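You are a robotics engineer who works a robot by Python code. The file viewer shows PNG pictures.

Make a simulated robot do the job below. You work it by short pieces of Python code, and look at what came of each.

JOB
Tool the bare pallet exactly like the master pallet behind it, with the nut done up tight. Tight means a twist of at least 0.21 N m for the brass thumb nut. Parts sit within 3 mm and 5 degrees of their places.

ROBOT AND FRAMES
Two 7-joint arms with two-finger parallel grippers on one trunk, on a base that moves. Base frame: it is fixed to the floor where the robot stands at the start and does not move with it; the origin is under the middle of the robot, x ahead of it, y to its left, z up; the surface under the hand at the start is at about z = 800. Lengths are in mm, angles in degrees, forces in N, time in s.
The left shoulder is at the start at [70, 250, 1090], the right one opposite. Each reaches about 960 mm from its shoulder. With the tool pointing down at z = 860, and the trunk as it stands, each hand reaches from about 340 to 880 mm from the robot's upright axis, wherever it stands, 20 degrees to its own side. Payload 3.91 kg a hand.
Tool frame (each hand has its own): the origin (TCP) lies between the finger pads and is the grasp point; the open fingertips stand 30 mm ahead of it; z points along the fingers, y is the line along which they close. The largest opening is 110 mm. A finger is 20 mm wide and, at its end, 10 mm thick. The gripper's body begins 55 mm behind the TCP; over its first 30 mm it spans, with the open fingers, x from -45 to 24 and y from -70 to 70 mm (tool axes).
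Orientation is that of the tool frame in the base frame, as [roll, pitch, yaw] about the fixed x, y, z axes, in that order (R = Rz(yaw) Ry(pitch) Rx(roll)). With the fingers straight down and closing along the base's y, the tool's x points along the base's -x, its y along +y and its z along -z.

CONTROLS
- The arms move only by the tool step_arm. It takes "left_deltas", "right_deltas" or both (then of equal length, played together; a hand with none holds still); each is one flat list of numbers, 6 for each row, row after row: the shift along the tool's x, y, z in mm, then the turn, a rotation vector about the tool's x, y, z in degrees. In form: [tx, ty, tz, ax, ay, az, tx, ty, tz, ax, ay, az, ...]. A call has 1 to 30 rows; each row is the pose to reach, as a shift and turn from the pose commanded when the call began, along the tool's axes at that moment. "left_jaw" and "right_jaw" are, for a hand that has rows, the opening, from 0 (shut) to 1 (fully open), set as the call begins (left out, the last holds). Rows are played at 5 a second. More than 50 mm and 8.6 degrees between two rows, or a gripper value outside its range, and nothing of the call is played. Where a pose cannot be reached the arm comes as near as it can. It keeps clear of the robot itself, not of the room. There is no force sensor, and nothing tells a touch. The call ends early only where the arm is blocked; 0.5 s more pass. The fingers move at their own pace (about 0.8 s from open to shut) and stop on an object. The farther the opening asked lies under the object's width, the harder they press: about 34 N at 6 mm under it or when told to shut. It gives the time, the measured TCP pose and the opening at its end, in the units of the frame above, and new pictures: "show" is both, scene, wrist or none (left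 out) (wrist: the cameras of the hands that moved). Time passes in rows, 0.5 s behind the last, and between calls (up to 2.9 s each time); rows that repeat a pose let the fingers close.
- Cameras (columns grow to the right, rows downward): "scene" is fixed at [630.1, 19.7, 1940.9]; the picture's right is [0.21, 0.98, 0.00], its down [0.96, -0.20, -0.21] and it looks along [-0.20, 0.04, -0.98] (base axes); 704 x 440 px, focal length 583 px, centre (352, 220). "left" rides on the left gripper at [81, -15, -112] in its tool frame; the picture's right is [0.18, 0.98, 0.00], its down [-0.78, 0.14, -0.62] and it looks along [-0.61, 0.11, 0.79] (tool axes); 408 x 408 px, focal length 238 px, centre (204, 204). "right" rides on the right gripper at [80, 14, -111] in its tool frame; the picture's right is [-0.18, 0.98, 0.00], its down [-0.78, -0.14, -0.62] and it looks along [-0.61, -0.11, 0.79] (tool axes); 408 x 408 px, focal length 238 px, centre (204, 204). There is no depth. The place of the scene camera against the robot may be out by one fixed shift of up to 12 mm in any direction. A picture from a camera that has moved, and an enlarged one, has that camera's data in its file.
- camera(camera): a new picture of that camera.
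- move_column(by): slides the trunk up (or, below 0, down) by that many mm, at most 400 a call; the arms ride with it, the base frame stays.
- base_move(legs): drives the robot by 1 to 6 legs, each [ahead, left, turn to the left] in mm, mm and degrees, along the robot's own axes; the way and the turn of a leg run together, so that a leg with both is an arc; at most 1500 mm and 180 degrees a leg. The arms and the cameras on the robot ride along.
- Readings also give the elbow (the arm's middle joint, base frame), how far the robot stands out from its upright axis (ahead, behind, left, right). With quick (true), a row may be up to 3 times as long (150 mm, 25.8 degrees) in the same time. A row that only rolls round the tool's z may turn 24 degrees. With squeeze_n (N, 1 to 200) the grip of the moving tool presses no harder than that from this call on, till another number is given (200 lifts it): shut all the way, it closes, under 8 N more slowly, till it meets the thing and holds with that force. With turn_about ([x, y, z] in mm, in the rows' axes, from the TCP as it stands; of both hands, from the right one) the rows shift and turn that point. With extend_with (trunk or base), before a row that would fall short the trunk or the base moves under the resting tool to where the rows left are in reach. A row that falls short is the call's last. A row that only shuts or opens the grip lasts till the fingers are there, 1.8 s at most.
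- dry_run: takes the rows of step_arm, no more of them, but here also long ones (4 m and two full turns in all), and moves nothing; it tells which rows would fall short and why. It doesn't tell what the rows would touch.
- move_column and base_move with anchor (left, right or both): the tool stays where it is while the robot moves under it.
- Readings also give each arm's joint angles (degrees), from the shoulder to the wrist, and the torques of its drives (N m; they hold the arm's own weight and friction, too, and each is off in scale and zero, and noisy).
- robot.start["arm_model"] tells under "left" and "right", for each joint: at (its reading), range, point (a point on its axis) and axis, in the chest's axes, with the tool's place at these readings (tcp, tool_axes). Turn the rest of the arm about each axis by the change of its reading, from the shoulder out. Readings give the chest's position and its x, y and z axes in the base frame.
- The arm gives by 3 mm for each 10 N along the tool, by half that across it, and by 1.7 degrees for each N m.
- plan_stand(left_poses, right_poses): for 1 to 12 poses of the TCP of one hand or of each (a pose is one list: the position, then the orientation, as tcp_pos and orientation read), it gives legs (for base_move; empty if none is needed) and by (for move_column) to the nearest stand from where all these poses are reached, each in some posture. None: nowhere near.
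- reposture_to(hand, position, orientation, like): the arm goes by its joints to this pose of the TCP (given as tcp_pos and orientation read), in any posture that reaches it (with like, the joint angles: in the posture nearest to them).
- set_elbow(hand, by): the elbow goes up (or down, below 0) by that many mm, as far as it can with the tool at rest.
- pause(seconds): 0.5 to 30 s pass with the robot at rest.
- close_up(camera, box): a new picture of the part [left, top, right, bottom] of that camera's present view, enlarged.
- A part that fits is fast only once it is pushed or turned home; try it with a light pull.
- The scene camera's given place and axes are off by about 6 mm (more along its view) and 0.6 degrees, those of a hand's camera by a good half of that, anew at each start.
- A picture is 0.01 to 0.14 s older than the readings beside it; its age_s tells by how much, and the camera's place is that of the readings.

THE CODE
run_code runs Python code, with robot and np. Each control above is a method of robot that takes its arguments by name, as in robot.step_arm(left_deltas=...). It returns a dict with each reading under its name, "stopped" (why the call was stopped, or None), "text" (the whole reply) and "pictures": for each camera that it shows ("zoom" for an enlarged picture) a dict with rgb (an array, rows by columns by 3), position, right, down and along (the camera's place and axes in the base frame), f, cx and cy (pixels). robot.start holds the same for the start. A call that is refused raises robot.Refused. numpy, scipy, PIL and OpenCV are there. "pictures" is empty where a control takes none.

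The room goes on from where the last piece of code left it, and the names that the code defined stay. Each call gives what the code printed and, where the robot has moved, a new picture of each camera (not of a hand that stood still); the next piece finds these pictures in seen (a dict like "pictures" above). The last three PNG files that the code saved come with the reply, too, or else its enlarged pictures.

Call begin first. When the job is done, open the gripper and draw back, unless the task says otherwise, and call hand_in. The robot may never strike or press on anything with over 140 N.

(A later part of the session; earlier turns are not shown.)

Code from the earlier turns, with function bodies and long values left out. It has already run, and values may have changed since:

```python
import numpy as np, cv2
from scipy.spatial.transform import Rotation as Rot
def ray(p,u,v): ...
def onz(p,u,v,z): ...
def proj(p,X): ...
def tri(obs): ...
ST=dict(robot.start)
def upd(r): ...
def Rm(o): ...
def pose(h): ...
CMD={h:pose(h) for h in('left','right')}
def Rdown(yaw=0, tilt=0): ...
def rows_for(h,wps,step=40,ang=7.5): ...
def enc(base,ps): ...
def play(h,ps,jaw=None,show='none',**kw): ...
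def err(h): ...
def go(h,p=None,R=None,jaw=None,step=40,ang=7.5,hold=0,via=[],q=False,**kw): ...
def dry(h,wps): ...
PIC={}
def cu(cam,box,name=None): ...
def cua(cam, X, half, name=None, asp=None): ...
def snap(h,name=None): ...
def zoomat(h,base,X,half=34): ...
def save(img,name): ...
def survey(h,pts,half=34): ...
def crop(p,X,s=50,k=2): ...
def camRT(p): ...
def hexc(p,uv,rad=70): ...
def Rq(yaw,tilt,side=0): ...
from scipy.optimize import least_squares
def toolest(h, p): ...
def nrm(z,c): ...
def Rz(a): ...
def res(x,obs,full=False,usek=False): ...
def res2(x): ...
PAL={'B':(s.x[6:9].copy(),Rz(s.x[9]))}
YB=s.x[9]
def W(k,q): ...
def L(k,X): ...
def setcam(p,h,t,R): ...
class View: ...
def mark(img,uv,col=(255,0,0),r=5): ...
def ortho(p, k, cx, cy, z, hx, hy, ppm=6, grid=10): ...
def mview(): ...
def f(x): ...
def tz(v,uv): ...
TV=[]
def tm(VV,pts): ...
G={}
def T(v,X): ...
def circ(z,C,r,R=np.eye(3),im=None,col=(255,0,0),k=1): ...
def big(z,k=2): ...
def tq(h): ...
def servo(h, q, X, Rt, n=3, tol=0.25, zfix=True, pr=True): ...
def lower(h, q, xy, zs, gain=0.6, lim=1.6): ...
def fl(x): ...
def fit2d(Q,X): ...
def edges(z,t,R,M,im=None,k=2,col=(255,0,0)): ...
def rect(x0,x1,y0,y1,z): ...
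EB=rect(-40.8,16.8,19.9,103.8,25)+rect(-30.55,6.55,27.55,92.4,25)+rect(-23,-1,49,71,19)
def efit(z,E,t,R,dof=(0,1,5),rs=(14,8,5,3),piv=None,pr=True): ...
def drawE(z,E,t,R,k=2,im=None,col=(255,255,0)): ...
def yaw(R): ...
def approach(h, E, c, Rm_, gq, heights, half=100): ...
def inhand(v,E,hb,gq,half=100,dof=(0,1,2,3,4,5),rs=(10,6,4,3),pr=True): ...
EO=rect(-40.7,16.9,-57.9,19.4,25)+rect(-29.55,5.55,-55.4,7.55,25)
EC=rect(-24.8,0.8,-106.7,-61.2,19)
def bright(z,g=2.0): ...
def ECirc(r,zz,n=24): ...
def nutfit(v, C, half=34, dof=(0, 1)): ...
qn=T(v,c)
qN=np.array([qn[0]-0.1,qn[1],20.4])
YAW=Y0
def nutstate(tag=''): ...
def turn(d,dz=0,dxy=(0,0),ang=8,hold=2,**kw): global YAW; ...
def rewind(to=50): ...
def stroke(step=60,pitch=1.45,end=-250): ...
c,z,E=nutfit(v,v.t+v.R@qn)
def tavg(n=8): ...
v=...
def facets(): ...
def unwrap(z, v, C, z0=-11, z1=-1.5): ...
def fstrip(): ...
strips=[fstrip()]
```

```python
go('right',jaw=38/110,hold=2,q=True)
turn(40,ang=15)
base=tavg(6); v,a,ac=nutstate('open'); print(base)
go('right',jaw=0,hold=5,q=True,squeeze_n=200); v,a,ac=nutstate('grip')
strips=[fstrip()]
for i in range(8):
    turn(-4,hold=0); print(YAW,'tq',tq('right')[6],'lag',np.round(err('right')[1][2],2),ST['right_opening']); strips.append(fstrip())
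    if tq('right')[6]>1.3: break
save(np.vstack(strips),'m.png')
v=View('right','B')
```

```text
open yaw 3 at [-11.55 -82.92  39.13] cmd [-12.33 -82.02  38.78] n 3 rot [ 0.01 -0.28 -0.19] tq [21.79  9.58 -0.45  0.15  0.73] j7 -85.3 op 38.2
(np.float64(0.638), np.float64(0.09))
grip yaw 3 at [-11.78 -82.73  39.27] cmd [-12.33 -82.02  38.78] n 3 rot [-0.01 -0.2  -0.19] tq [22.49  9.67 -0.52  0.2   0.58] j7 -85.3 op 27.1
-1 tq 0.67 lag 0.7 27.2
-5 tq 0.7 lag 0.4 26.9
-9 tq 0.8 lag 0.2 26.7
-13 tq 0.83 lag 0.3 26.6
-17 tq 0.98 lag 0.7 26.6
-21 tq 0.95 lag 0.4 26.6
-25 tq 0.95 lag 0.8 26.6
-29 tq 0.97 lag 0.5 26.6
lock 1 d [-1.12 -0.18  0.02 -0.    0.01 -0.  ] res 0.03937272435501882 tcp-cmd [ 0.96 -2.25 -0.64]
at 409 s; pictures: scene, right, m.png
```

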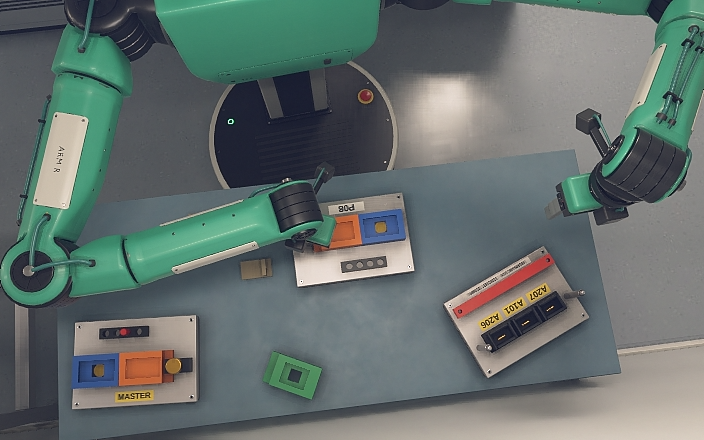

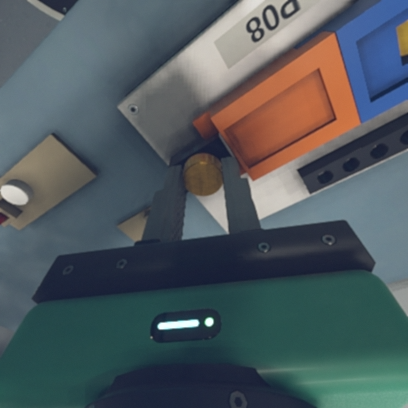

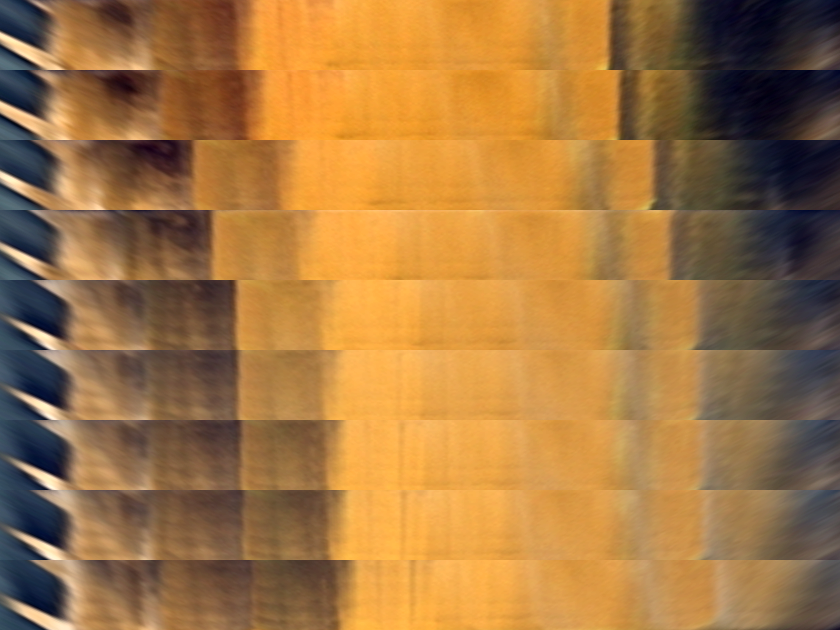

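```python
strips=[fstrip()]
for i in range(9):
    turn(-4,hold=0); print(YAW,'tq',tq('right')[6],'lag',np.round(err('right')[1][2],2),ST['right_opening']); strips.append(fstrip())
    if tq('right')[6]>1.2: break
save(np.vstack(strips),'m.png')
v=View('right','B')
```

```text
-33 tq 0.99 lag 0.8 26.6
-37 tq 0.81 lag 0.3 26.6
-41 tq 0.88 lag 0.6 26.6
-45 tq 0.99 lag 0.9 26.6
-49 tq 1.01 lag 0.6 26.7
-53 tq 1.06 lag 0.5 26.7
-57 tq 0.71 lag 0.6 26.6
-61 tq 0.89 lag 0.5 26.7
-65 tq 1.03 lag 0.8 27.1
lock 2 d [-0.59  0.95  0.4   0.02  0.28  0.47] res 1.6947369662546237 tcp-cmd [ 0.6  -0.57  0.63]
at 414 s; pictures: scene, right, m.png
```

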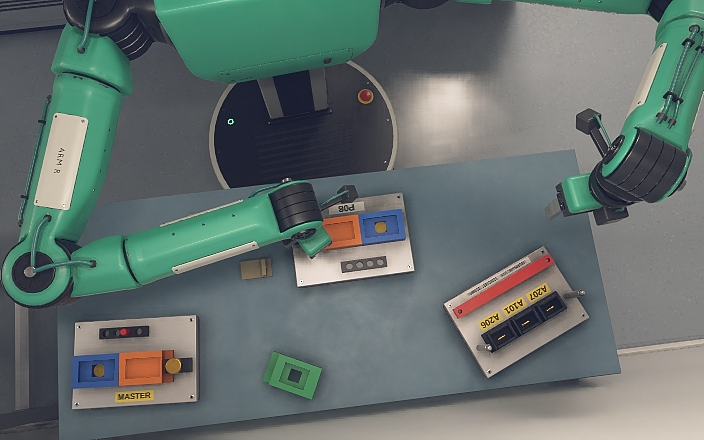

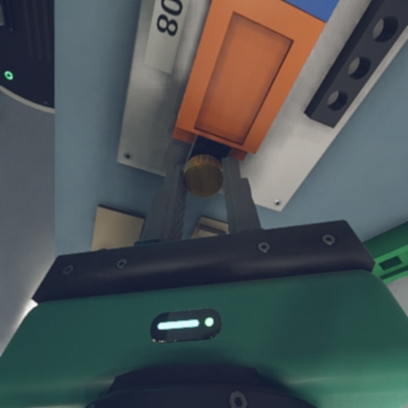

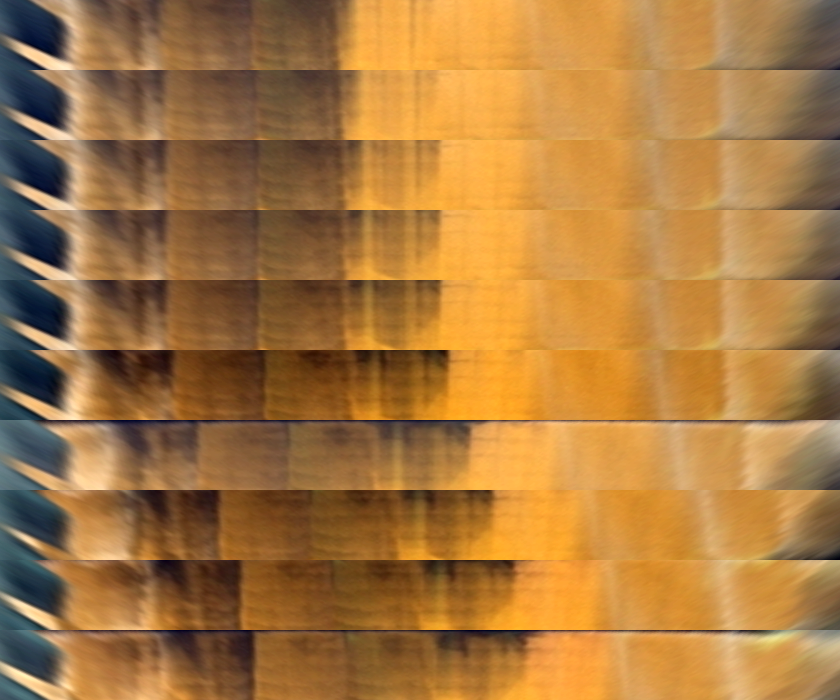

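```python
go('right',jaw=40/110,hold=2,q=True)
PN=CMD['right'][0].copy()
go('right',PN+[0,0,30],step=10,q=True)
def palfit(vs):
    def f(x):
        out=[]
        for i,v in enumerate(vs):
            d=x[3+6*i:9+6*i]; t=v.t0+d[:3]; R=Rot.from_rotvec(d[3:],degrees=True).as_matrix()@v.R0
            for X,z,c in v.ob: out+=list((proj(setcam(z,v.h,t,R),PAL['B'][0]+[x[0],x[1],0]+Rz(x[2])@(X-PAL['B'][0]))-c)/0.4)
            out+=list(d[:3]/0.7)+list(d[3:]/0.07)
        return np.array(out)
    s=least_squares(f,np.zeros(3+6*len(vs))); print('pallet moved by',s.x[:3],'cost',s.cost); return s.x[:3]
vs=[]
for pos,yw,tl in [([440,70,1040],-90,0),([440,57,1040],0,3),([425,45,1000],0,8)]:
    go('right',pos,Rdown(yw,tl),jaw=1,hold=3,ang=8,via=[([*CMD['right'][0][:2],1000],CMD['right'][1])]); vs.append(View('right','B'))
dp=palfit(vs)
z=vs[-1].zoom(W('B',[-12,-70,20]),55); save(circ(z,W('B',[-12,-83,38]),14,im=drawE(z,EC+EO,*PAL['B']),k=2),'m.png')
```

```text
right at [ 438.6   68.6 1039.8] err [-1.4 -1.4 -0.2] [-0.1 -0.1  0.1] open 110.0 t 418.5
lock 4 d [-0.48 -0.21  0.3  -0.03  0.02 -0.07] res 0.22614957892335497 tcp-cmd [-1.02 -1.11  0.33]
right at [ 440.1   55.2 1039.3] err [ 0.1 -1.8 -0.7] [ 0.  -0.1  0.1] open 110.0 t 421.7
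lock 4 d [-0.29  0.62 -0.25 -0.01 -0.01 -0.02] res 0.33065612790633736 tcp-cmd [ 0.28 -1.34 -0.69]
right at [425.7  44.1 998.7] err [ 0.7 -0.9 -1.3] [ 0.  -0.2  0. ] open 110.0 t 422.8
lock 4 d [-0.11 -0.12  0.01  0.01 -0.03 -0.09] res 0.31999544031143046 tcp-cmd [ 1.25 -0.97 -1.27]
pallet moved by [ 0.32 -0.15  0.07] cost 2.5503104100749585
at 423 s; pictures: scene, right, m.png
```

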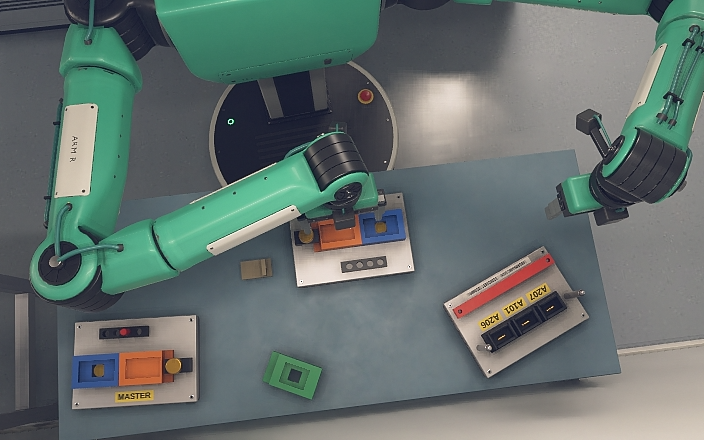

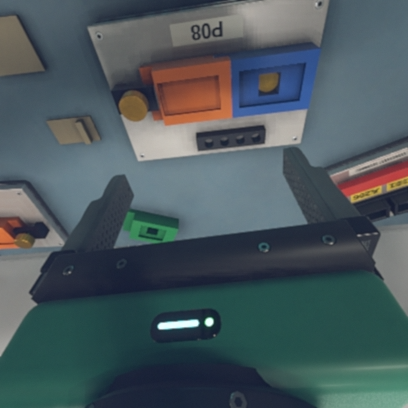

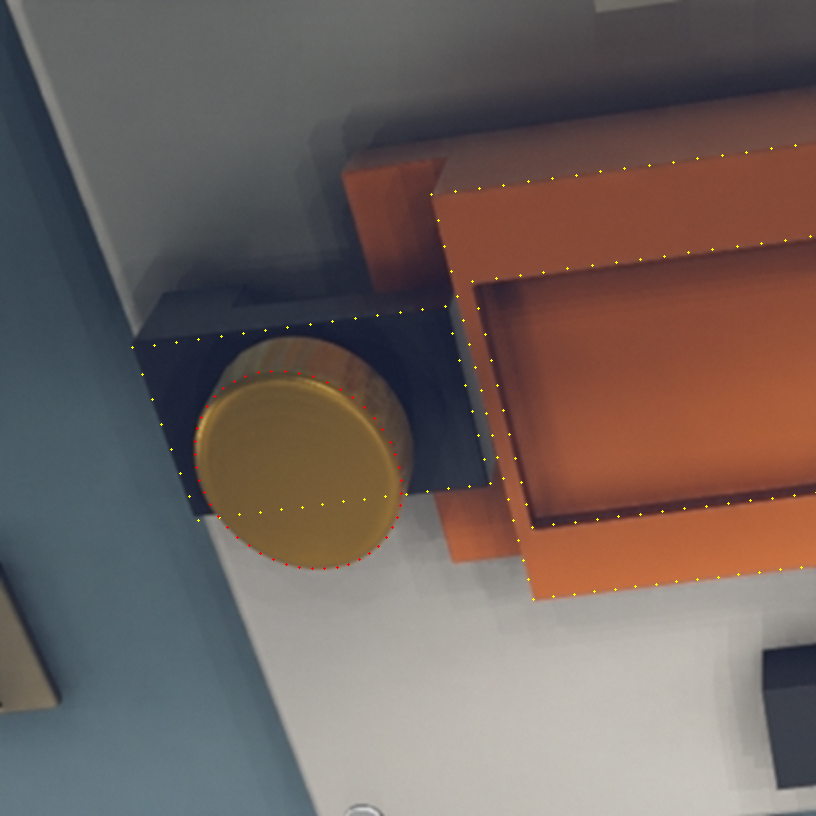

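```python
P0=G['red'].copy()
def pinim(z,P,r=5.5):
    im=big(bright(z,1.3))
    for dz,col in((0,(255,255,0)),(-10,(0,255,0)),(-20,(0,255,255))): im=circ(z,P+[0,0,dz],r,im=im,k=2,col=col)
    return im
save(np.hstack([pinim(v.c(v.z['red']),P0) for v in TV[:2]]),'m2.png')
RR=Rdown(YB)
go('right',P0+[0,0,130],RR,jaw=30/110,q=True)
go('right',P0+[0,0,62],RR,step=20,hold=2)
v=View('right'); z=v.zoom(P0-[0,0,8],34); print(T(v,P0)); save(pinim(z,P0),'m.png')
```

```text
right at [ 347.7 -232.4  898.8] err [ 0.9  -0.39 -1.18] [ 0.   -0.   -0.03] open 29.8 t 426.6
[ 1.63  0.61 61.43]
at 427 s; pictures: scene, right, m2.png, m.png
```

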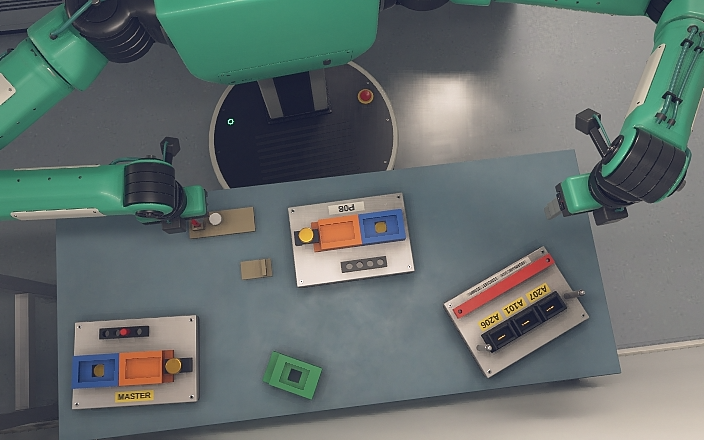

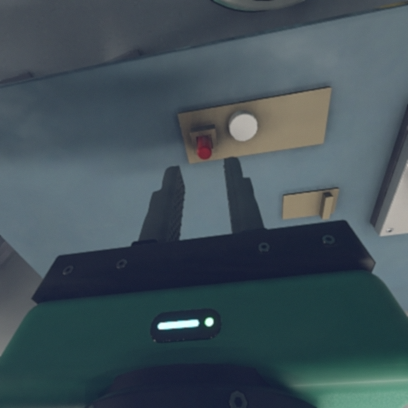

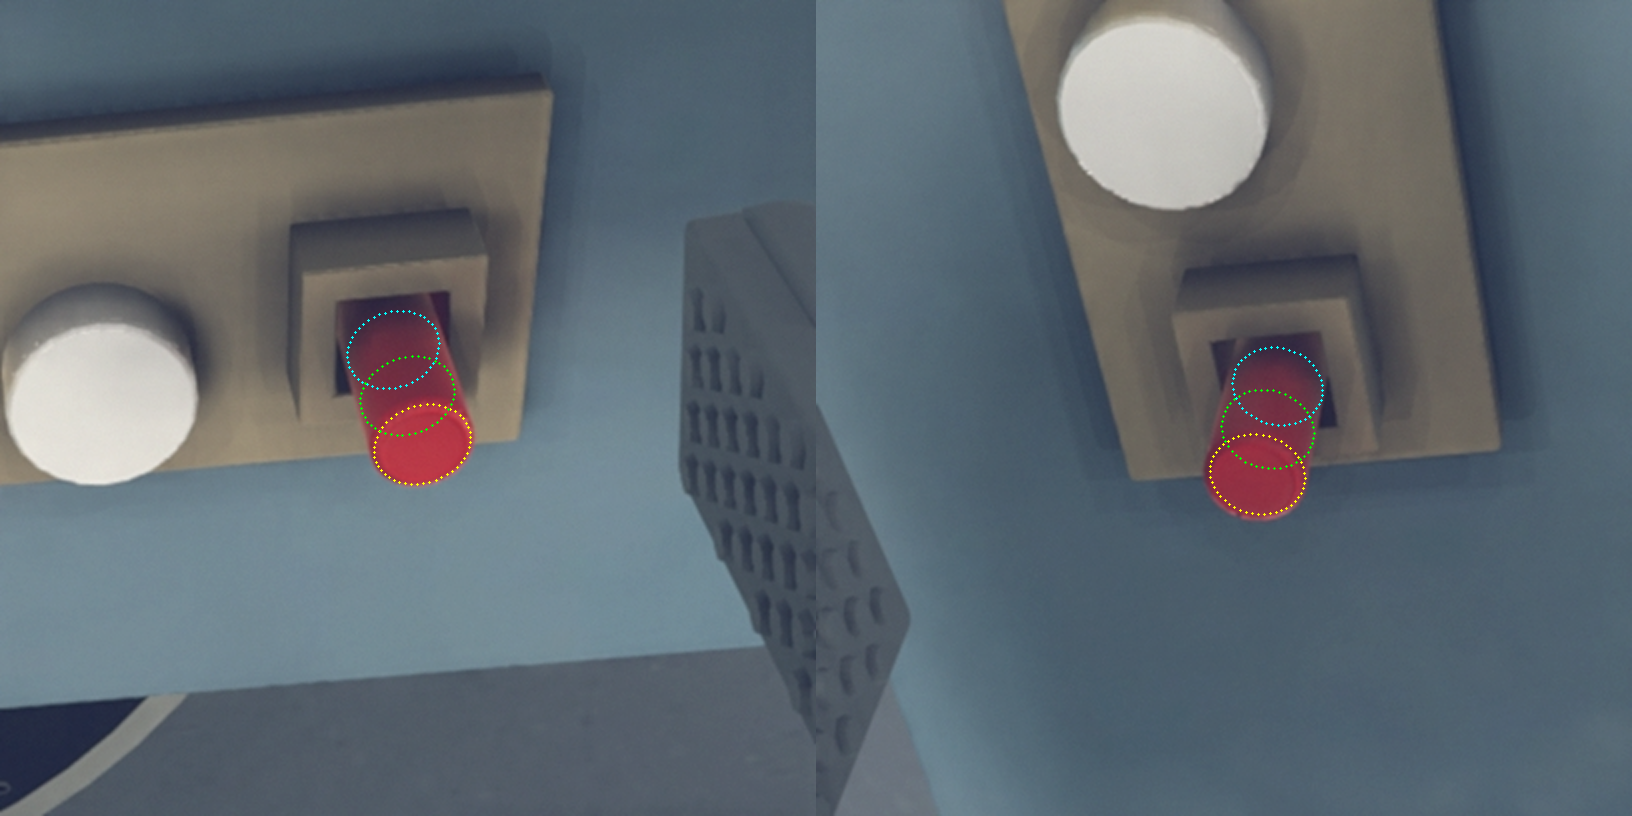

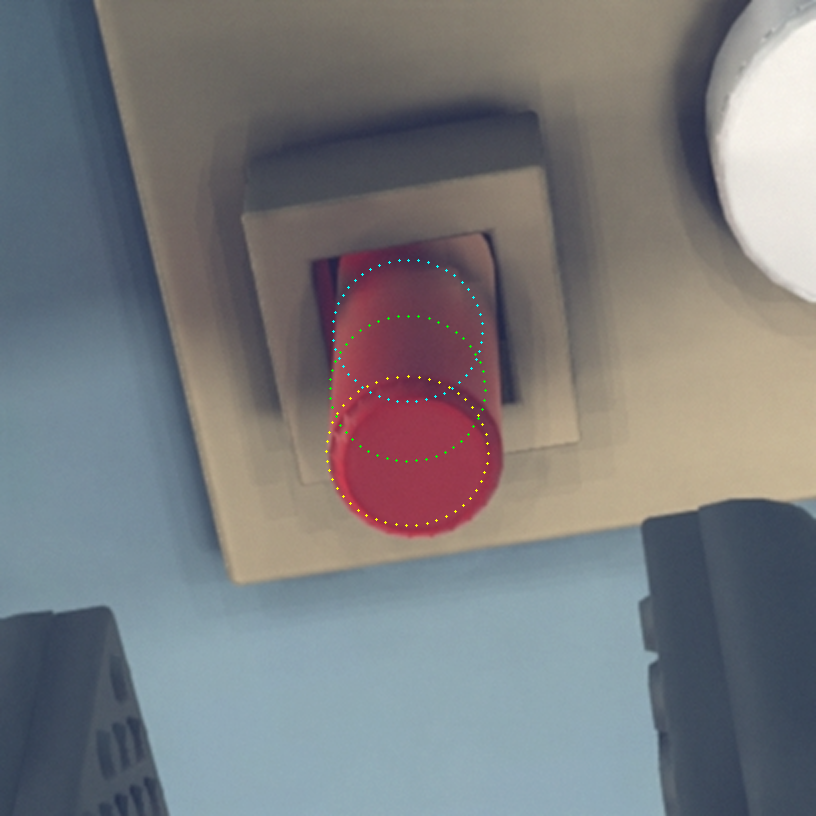

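```python
def pinfit(v,C,dof=(0,1),Rp=np.eye(3),L_=14):
    z=v.zoom(C-[0,0,8],34); cam=v.p['position']; d=C-cam; d[2]=0; d/=np.linalg.norm(d); s=np.array([-d[1],d[0],0])
    E=[e for e in ECirc(5.9,-0.5,12) if (e[0]+e[1])@d/2>2]+[(s*6*k+[0,0,-2],s*6*k+[0,0,-L_]) for k in(-1,1)]
    c,R=efit(z,E,C,Rp,dof=dof,rs=(14,8,5),piv=np.zeros(3)); return c,z,E
P0,z,E=pinfit(v,P0)
for d in (48,36,26,16):
    q=T(v,P0); mv=v.R@(q-[0,0,d]); mv[:2]*=0.6
    go('right',CMD['right'][0]+mv,step=10,hold=2,q=True)
    v=View('right'); c,z,E=pinfit(v,P0); print(d,T(v,c),c,err('right')[0])
    if np.linalg.norm(c-P0)>3: print('STOP'); break
    P0=c
save(drawE(z,E,P0,np.eye(3)),'m.png')
```

```text
efit d [0.96 0.36] inl 28 / 35 med 0.47
efit d [-0.47 -0.  ] inl 25 / 35 med 0.5
48 [-0.01  0.41 48.53] [ 347.29 -231.65  837.98] [ 0.77 -1.04  0.35]
efit d [-0.36 -0.48] inl 23 / 35 med 0.5
36 [-0.35  0.72 35.58] [ 346.93 -232.13  837.98] [ 0.06 -2.09 -0.82]
efit d [0.72 0.45] inl 25 / 35 med 0.48
26 [ 0.63 -0.57 25.44] [ 347.64 -231.68  837.98] [ 1.52 -0.81 -0.64]
efit d [-0.69 -0.37] inl 28 / 35 med 0.5
16 [ 0.25  1.01 16.29] [ 346.95 -232.04  837.98] [ 0.82 -1.89 -0.5 ]
at 431 s; pictures: scene, right, m.png
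```

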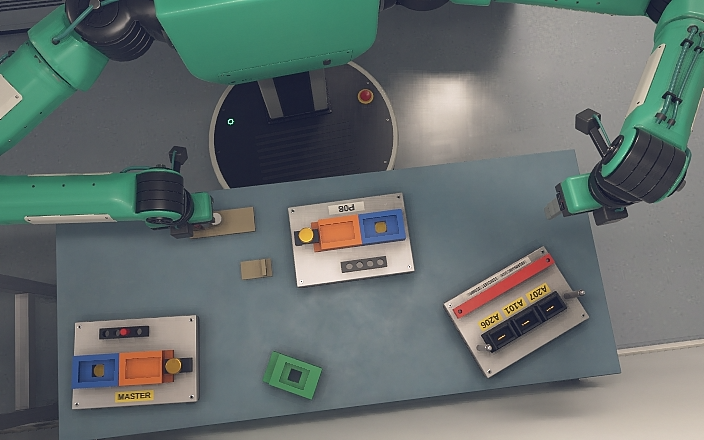

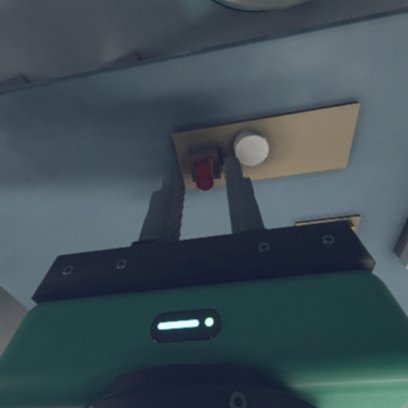

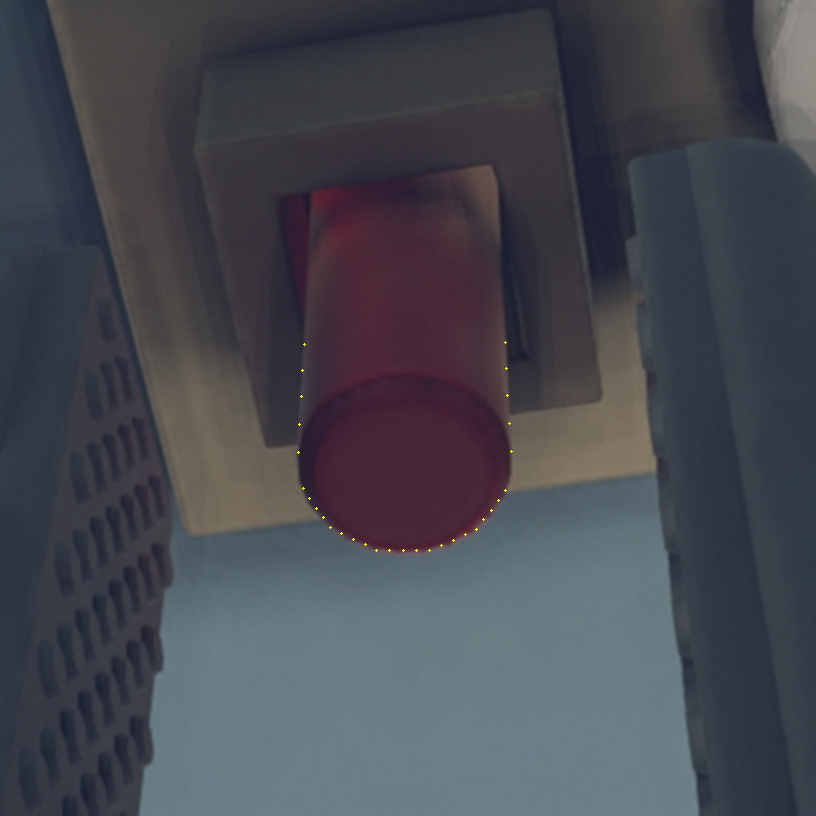

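```python
qp=T(v,P0)
go('right',CMD['right'][0]+v.R@[0,0.5,0],q=True)
go('right',jaw=0,hold=5,squeeze_n=20)
go('right',CMD['right'][0]+[0,0,20],step=5,q=True)
go('right',CMD['right'][0]+[0,0,70],step=25,hold=2)
v=View('right'); c,z,E=pinfit(v,v.t+v.R@[qp[0],0.3,qp[2]]); qp=T(v,c); print(qp)
z=v.zoom(c-[0,0,15],34)
im=big(bright(z,1.5))
for dz,col in((0,(255,255,0)),(-32.5,(0,255,0))): im=circ(z,c+[0,0,dz],6,im=im,k=2,col=col)
save(im,'m.png')
```

```text
right at [ 345.6 -233.   855.4] err [-0.71 -2.49  0.4 ] [-0.21 -0.19 -0.03] open 10.9 t 433.1
right at [ 350.4 -233.3  943.8] err [ 4.09 -2.79 -1.2 ] [-0.08  0.31 -0.03] open 10.9 t 435.8
efit d [-0.67 -0.25] inl 20 / 28 med 0.5
[ 0.89  0.   16.3 ]
at 436 s; pictures: scene, right, m.png
```

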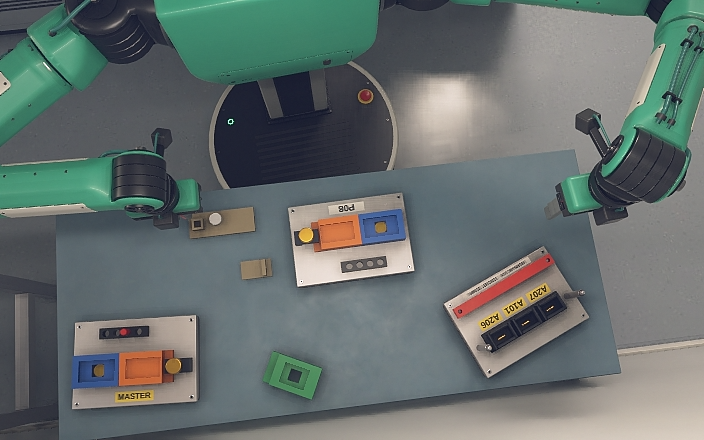

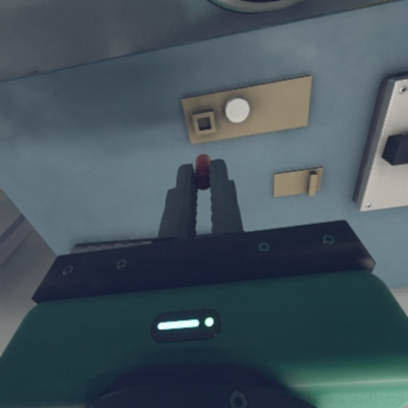

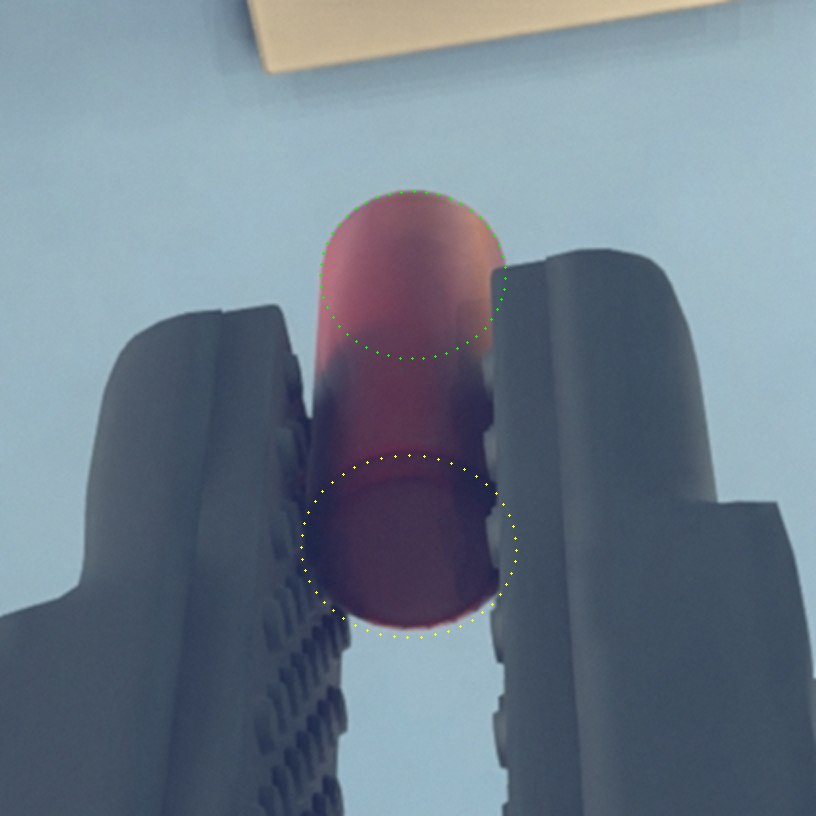

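```python
qP=np.array([qp[0],qp[1]+0.1,qp[2]+33]); tgP=W('B',[54.1,10,0])
go('right',tgP+[0,0,60]-RR@qP,RR,step=30,hold=2,via=[([470,-30,950],RR)])
v=View('right','B')
z=v.zoom(W('B',[54,20,13]),55); im=big(bright(z,1.5))
for y in(-10,10,30,50): im=circ(z,W('B',[54.1,y,12.8]),6.5,im=im,k=2,col=(255,255,0) if y==10 else (0,255,0))
save(im,'m2.png')
if len(v.ob)>=2:
    go('right',CMD['right'][0]+(tgP+[0,0,22]-v.t-v.R@qP),RR,step=12,hold=2)
    v=lower('right',qP,(54.1,10),[20,18,16.5,15],gain=0.45,lim=2.5)
    z=v.zoom(v.t+v.R@(qP-[0,0,12]),34); im=big(bright(z,1.5)); im=circ(z,W('B',[54.1,10,12.8]),6.5,im=im,k=2,col=(255,255,0)); im=circ(z,v.t+v.R@(qP-[0,0,.5]),6,im=im,k=2,col=(0,255,0)); save(im,'m.png')
```

```text
right at [490.9  60.6 932.4] err [-0.41 -2.72  1.15] [-0.11 -0.09 -0.13] open 10.9 t 439.6
lock 2 d [-0.31 -0.03  0.41 -0.    0.    0.  ] res 0.04317707902299617 tcp-cmd [ 0.01 -2.06  1.17]
right at [491.2  64.5 893.2] err [ 0.01 -0.98  1.12] [-0.21 -0.19 -0.03] open 10.9 t 441.1
 want 20 at [54.45 10.73 20.58] n 2 rot [-0.13 -0.16 -0.15] tq [25.27  2.31 10.58  0.35 -0.48  0.01  0.66] 10.9
 want 18 at [53.96  9.78 18.65] n 2 rot [-0.07 -0.21 -0.1 ] tq [24.45  2.51 10.49  0.44 -0.31  0.01  0.74] 10.9
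 want 16.5 at [54.35  9.86 17.32] n 2 rot [-0.09 -0.14 -0.13] tq [24.65  2.31  9.94  0.65 -0.53  0.1   0.56] 10.9
 want 15 at [54.9   9.99 15.92] n 2 rot [-0.09 -0.17 -0.11] tq [24.62  2.41 10.07  0.82 -0.43  0.21  0.62] 10.9
at 444 s; pictures: scene, right, m2.png, m.png
```

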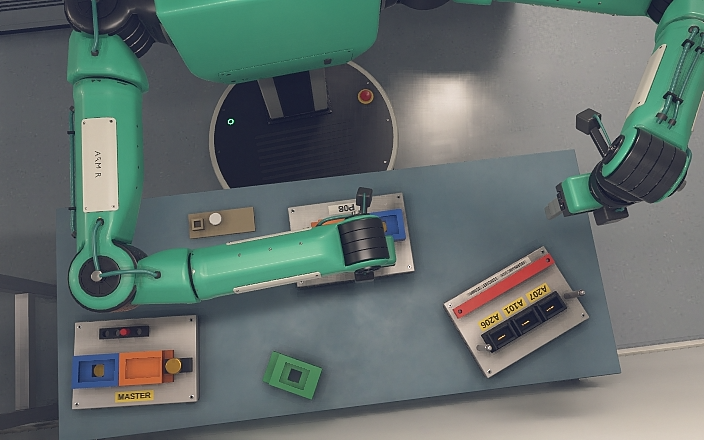

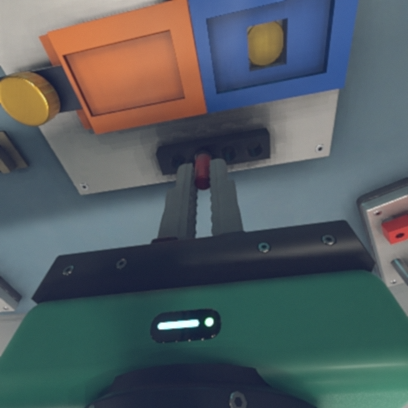

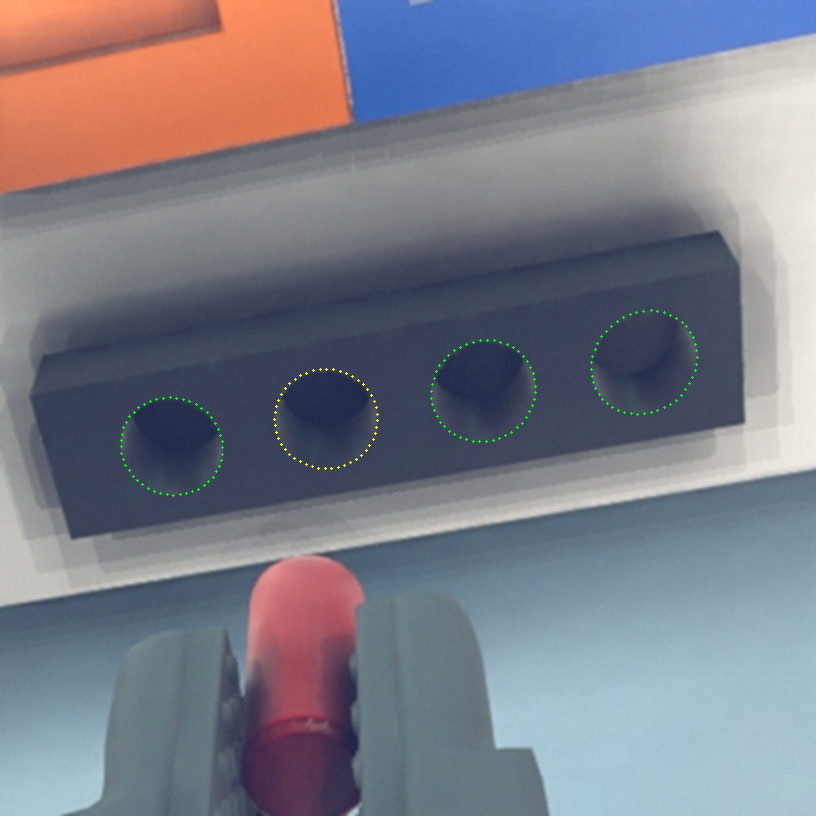

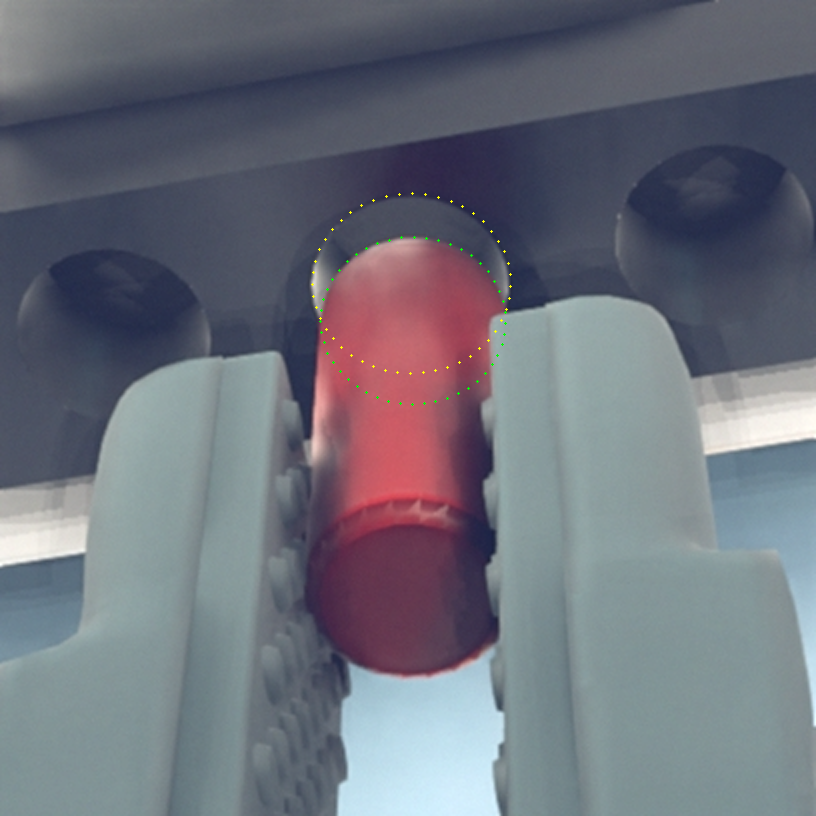

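```python
v=lower('right',qP,(54.15,10),[14.5,13.3,12,10,7.5,5,2.5,0.5,-1.2],gain=0.45,lim=2.0)
z=v.zoom(v.t+v.R@(qP-[0,0,20]),34); im=big(bright(z,1.5)); im=circ(z,W('B',[54.1,10,32.6]),6,im=im,k=2,col=(255,255,0)); save(im,'m.png')
```

```text
want 14.5 at [54.4  10.2  14.65] n 2 rot [-0.1  -0.15 -0.12] tq [25.09  2.29 10.77  0.03 -0.48  0.09  0.67] 10.9
 want 13.3 at [54.11 10.26 12.66] n 2 rot [-0.08 -0.17 -0.1 ] tq [25.83  2.75 10.02 -0.13 -0.61  0.13  0.7 ] 10.9
 want 12 at [53.99 10.26 11.39] n 2 rot [-0.12 -0.16 -0.13] tq [25.18  1.63 10.69  0.9  -0.34 -0.01  0.48] 10.9
 want 10 at [53.87 10.14  9.39] n 2 rot [-0.16 -0.12 -0.11] tq [25.31  2.12 10.26  0.36 -0.19 -0.05  0.51] 10.9
 want 7.5 at [53.81 10.06  6.38] n 2 rot [-0.15 -0.21 -0.11] tq [25.11  1.51 11.08  1.54 -0.37 -0.05  0.65] 10.9
 want 5 at [54.52 10.18  3.98] n 2 rot [-0.14 -0.12 -0.1 ] tq [24.85  3.91 10.94  0.17 -0.44  0.04  0.6 ] 10.9
 want 2.5 at [54.34 10.19  1.55] n 2 rot [-0.09 -0.18 -0.13] tq [24.86  1.99 10.92  0.69 -0.5  -0.05  0.62] 10.9
 want 0.5 at [54.07 10.29 -0.42] n 2 rot [-0.12 -0.2  -0.14] tq [24.45  2.28  9.8  -0.05 -0.54 -0.06  0.6 ] 10.9
 want -1.2 at [54.08 10.31 -0.52] n 2 rot [-0.11 -0.28 -0.14] tq [23.76  1.36  8.97  1.15 -0.36  0.02  0.63] 10.9
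at 450 s; pictures: scene, right, m.png
```

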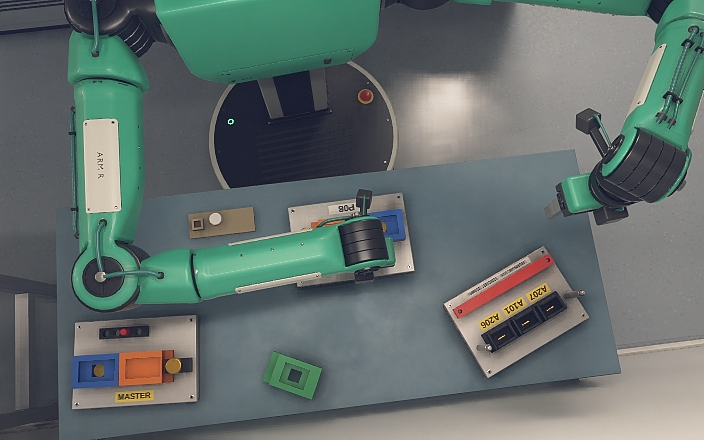

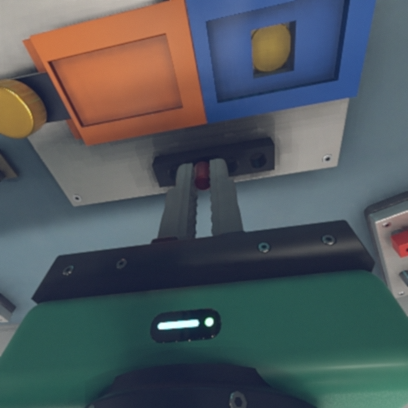

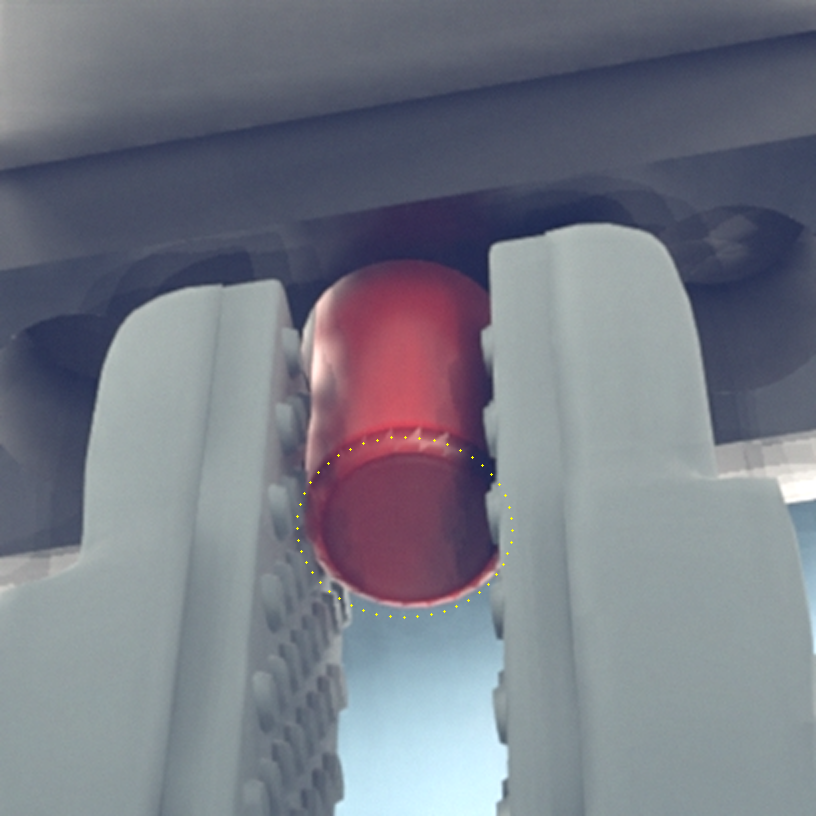

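```python
go('right',CMD['right'][0]+[0,0,0.8],q=True)
go('right',jaw=26/110,hold=3,q=True)
go('right',CMD['right'][0]+[0,0,25],step=8,q=True)
go('right',CMD['right'][0]+[0,0,45],q=True)
YAW=5
go('right',PN+[0,0,50],Rdown(YAW),jaw=42/110,hold=2,q=True)
go('right',PN+[0,0,16],Rdown(YAW),step=12,hold=2,q=True)
v=View('right','B'); c,z,E=nutfit(v,W('B',[-12,-83,38.3])); print(L('B',c),T(v,c))
if np.hypot(*T(v,c)[:2])<3:
    v=lower('right',qN,(-12,-83),[47,42,39],gain=0.5,lim=2.5)
    print('baseline',tavg(6))
    go('right',jaw=0,hold=5,q=True,squeeze_n=200)
    strips=[fstrip()]; tt=[]
    for i in range(12):
        turn(-4,hold=0); print(YAW,'tq',tq('right')[6],'lag',np.round(err('right')[1][2],2),ST['right_opening']); strips.append(fstrip())
        if tq('right')[6]>1.25: break
    save(np.vstack(strips),'m.png')
```

```text
lock 3 d [-0.43 -0.11  0.91  0.02 -0.01 -0.01] res 0.23067913231085413 tcp-cmd [ 0.93 -0.95  0.46]
efit d [-0.18 -0.05] inl 19 / 60 med 2.33
[-12.17 -83.06  38.3 ] [ 0.91  0.34 37.34]
 want 47 at [-12.24 -82.7   47.33] n 3 rot [0.21 0.06 0.07] tq [22.44  2.17  9.82  1.17 -0.56  0.23  0.77] 41.8
 want 42 at [-12.92 -83.16  41.67] n 3 rot [0.17 0.   0.07] tq [22.36  3.41 10.6   0.94 -0.44  0.17  0.61] 41.8
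 want 39 at [-11.8  -83.4   39.66] n 3 rot [ 0.17 -0.01  0.08] tq [21.81  3.41 10.45 -0.03 -0.62  0.14  0.61] 41.8
baseline (np.float64(0.68), np.float64(0.048))
1 tq 0.8 lag 0.4 26.5
-3 tq 0.95 lag 1.1 26.5
-7 tq 0.87 lag 1.1 26.5
-11 tq 1.03 lag 0.7 26.5
-15 tq 0.83 lag 0.2 26.4
-19 tq 0.98 lag 0.6 26.5
-23 tq 0.97 lag 0.7 26.6
-27 tq 0.93 lag 0.8 27.0
-31 tq 0.98 lag 0.7 27.1
-35 tq 0.91 lag 0.8 27.2
-39 tq 0.77 lag 0.8 27.2
-43 tq 0.68 lag 0.4 27.1
at 469 s; pictures: scene, right, m.png
```

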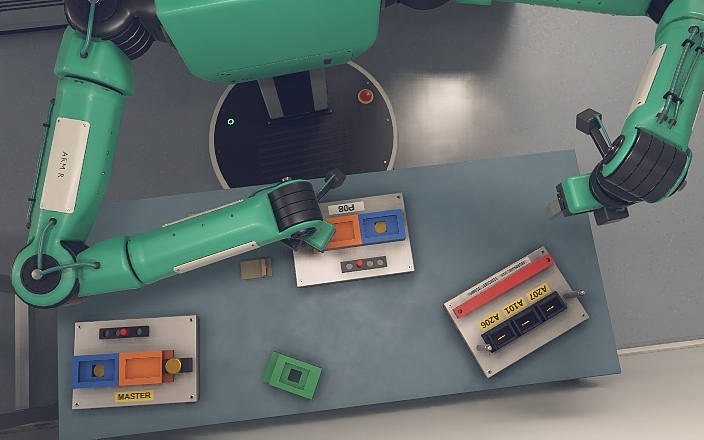

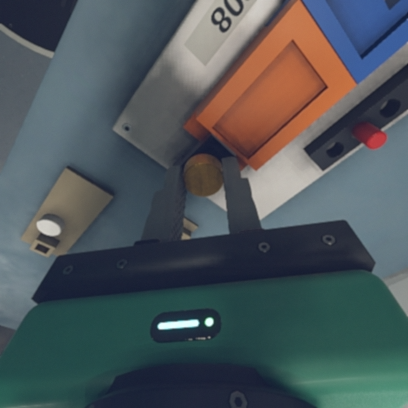

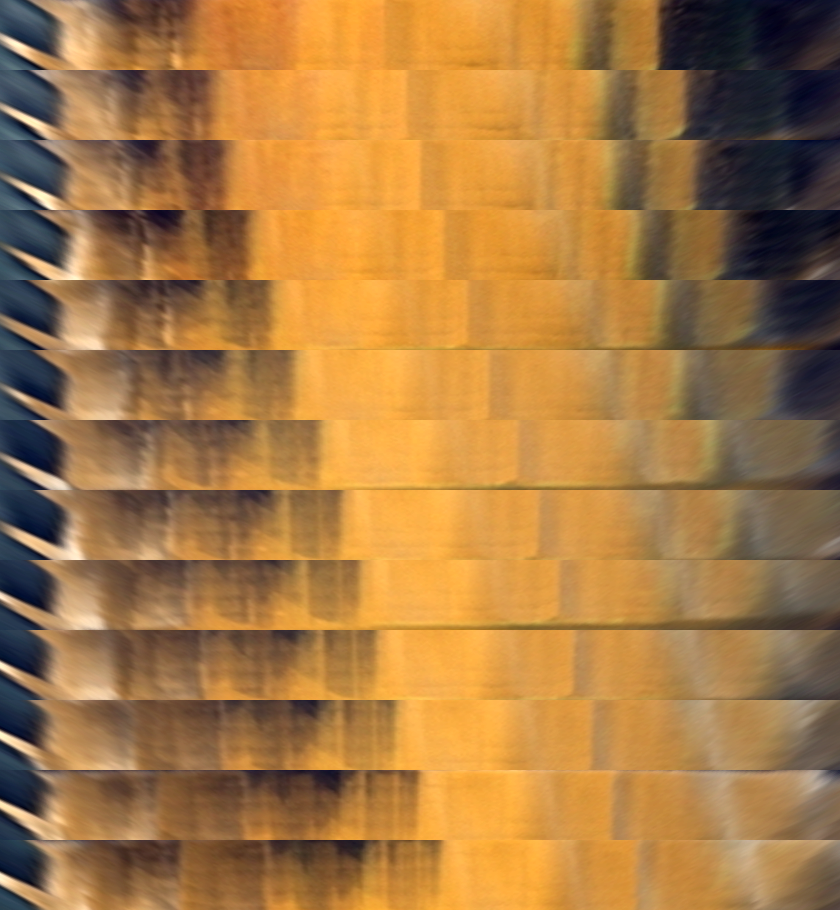

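```python
go('right',jaw=42/110,hold=3,q=True)
go('right',CMD['right'][0]+[0,0,30],step=10,q=True)
go('right',[445,45,1000],Rdown(YB),jaw=1,hold=3,via=[(CMD['right'][0]+[0,0,60],CMD['right'][1])])
v=View('right','B')
for n,E,q,h in(('blue',EB,[-12,60,25],55),('orange',EO,[-12,-20,25],55)):
    z=v.zoom(W('B',q),h); print(n,end=' '); efit(z,E,*PAL['B'],dof=(0,1,2,5),rs=(6,4,3))
z=v.zoom(W('B',[10,0,20]),125); im=drawE(z,EB+EO+EC,*PAL['B']); im=circ(z,W('B',[-12,-83,38]),14,im=im,k=2); im=circ(z,W('B',[54.1,10,32.6]),6,im=im,k=2,col=(0,255,0)); save(im,'m.png')
go('right',[425,-20,915],Rdown(YB,35),hold=3,ang=8)
v=View('right','B'); z=v.zoom(W('B',[-12,-80,20]),50)
save(np.hstack([drawE(bright(z,1.4),EC+EO,*PAL['B']),big(bright(PIC['mCz1'],1.4))]),'m2.png')
```

```text
right at [446.5  43.5 999.6] err [ 1.5 -1.5 -0.4] [-0.11 -0.09 -0.13] open 109.5 t 473.9
lock 3 d [-0.12 -0.23  0.06  0.   -0.01 -0.09] res 0.16975615269129207 tcp-cmd [ 1.57 -1.25  0.47]
blue efit d [-0.18 -0.48  1.79 -0.06] inl 186 / 186 med 0.07
orange efit d [ 0.04 -0.02  0.68  0.22] inl 150 / 150 med 0.18
right at [426.  -20.6 914.8] err [ 1.  -0.6 -0.2] [-0.07  0.21 -0.19] open 109.5 t 475.6
lock 1 d [-0.69 -0.11 -0.99  0.    0.02 -0.  ] res 0.07605385972479439 tcp-cmd [ 0.73 -1.15 -1.02]
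at 476 s; pictures: scene, right, m.png, m2.png
```

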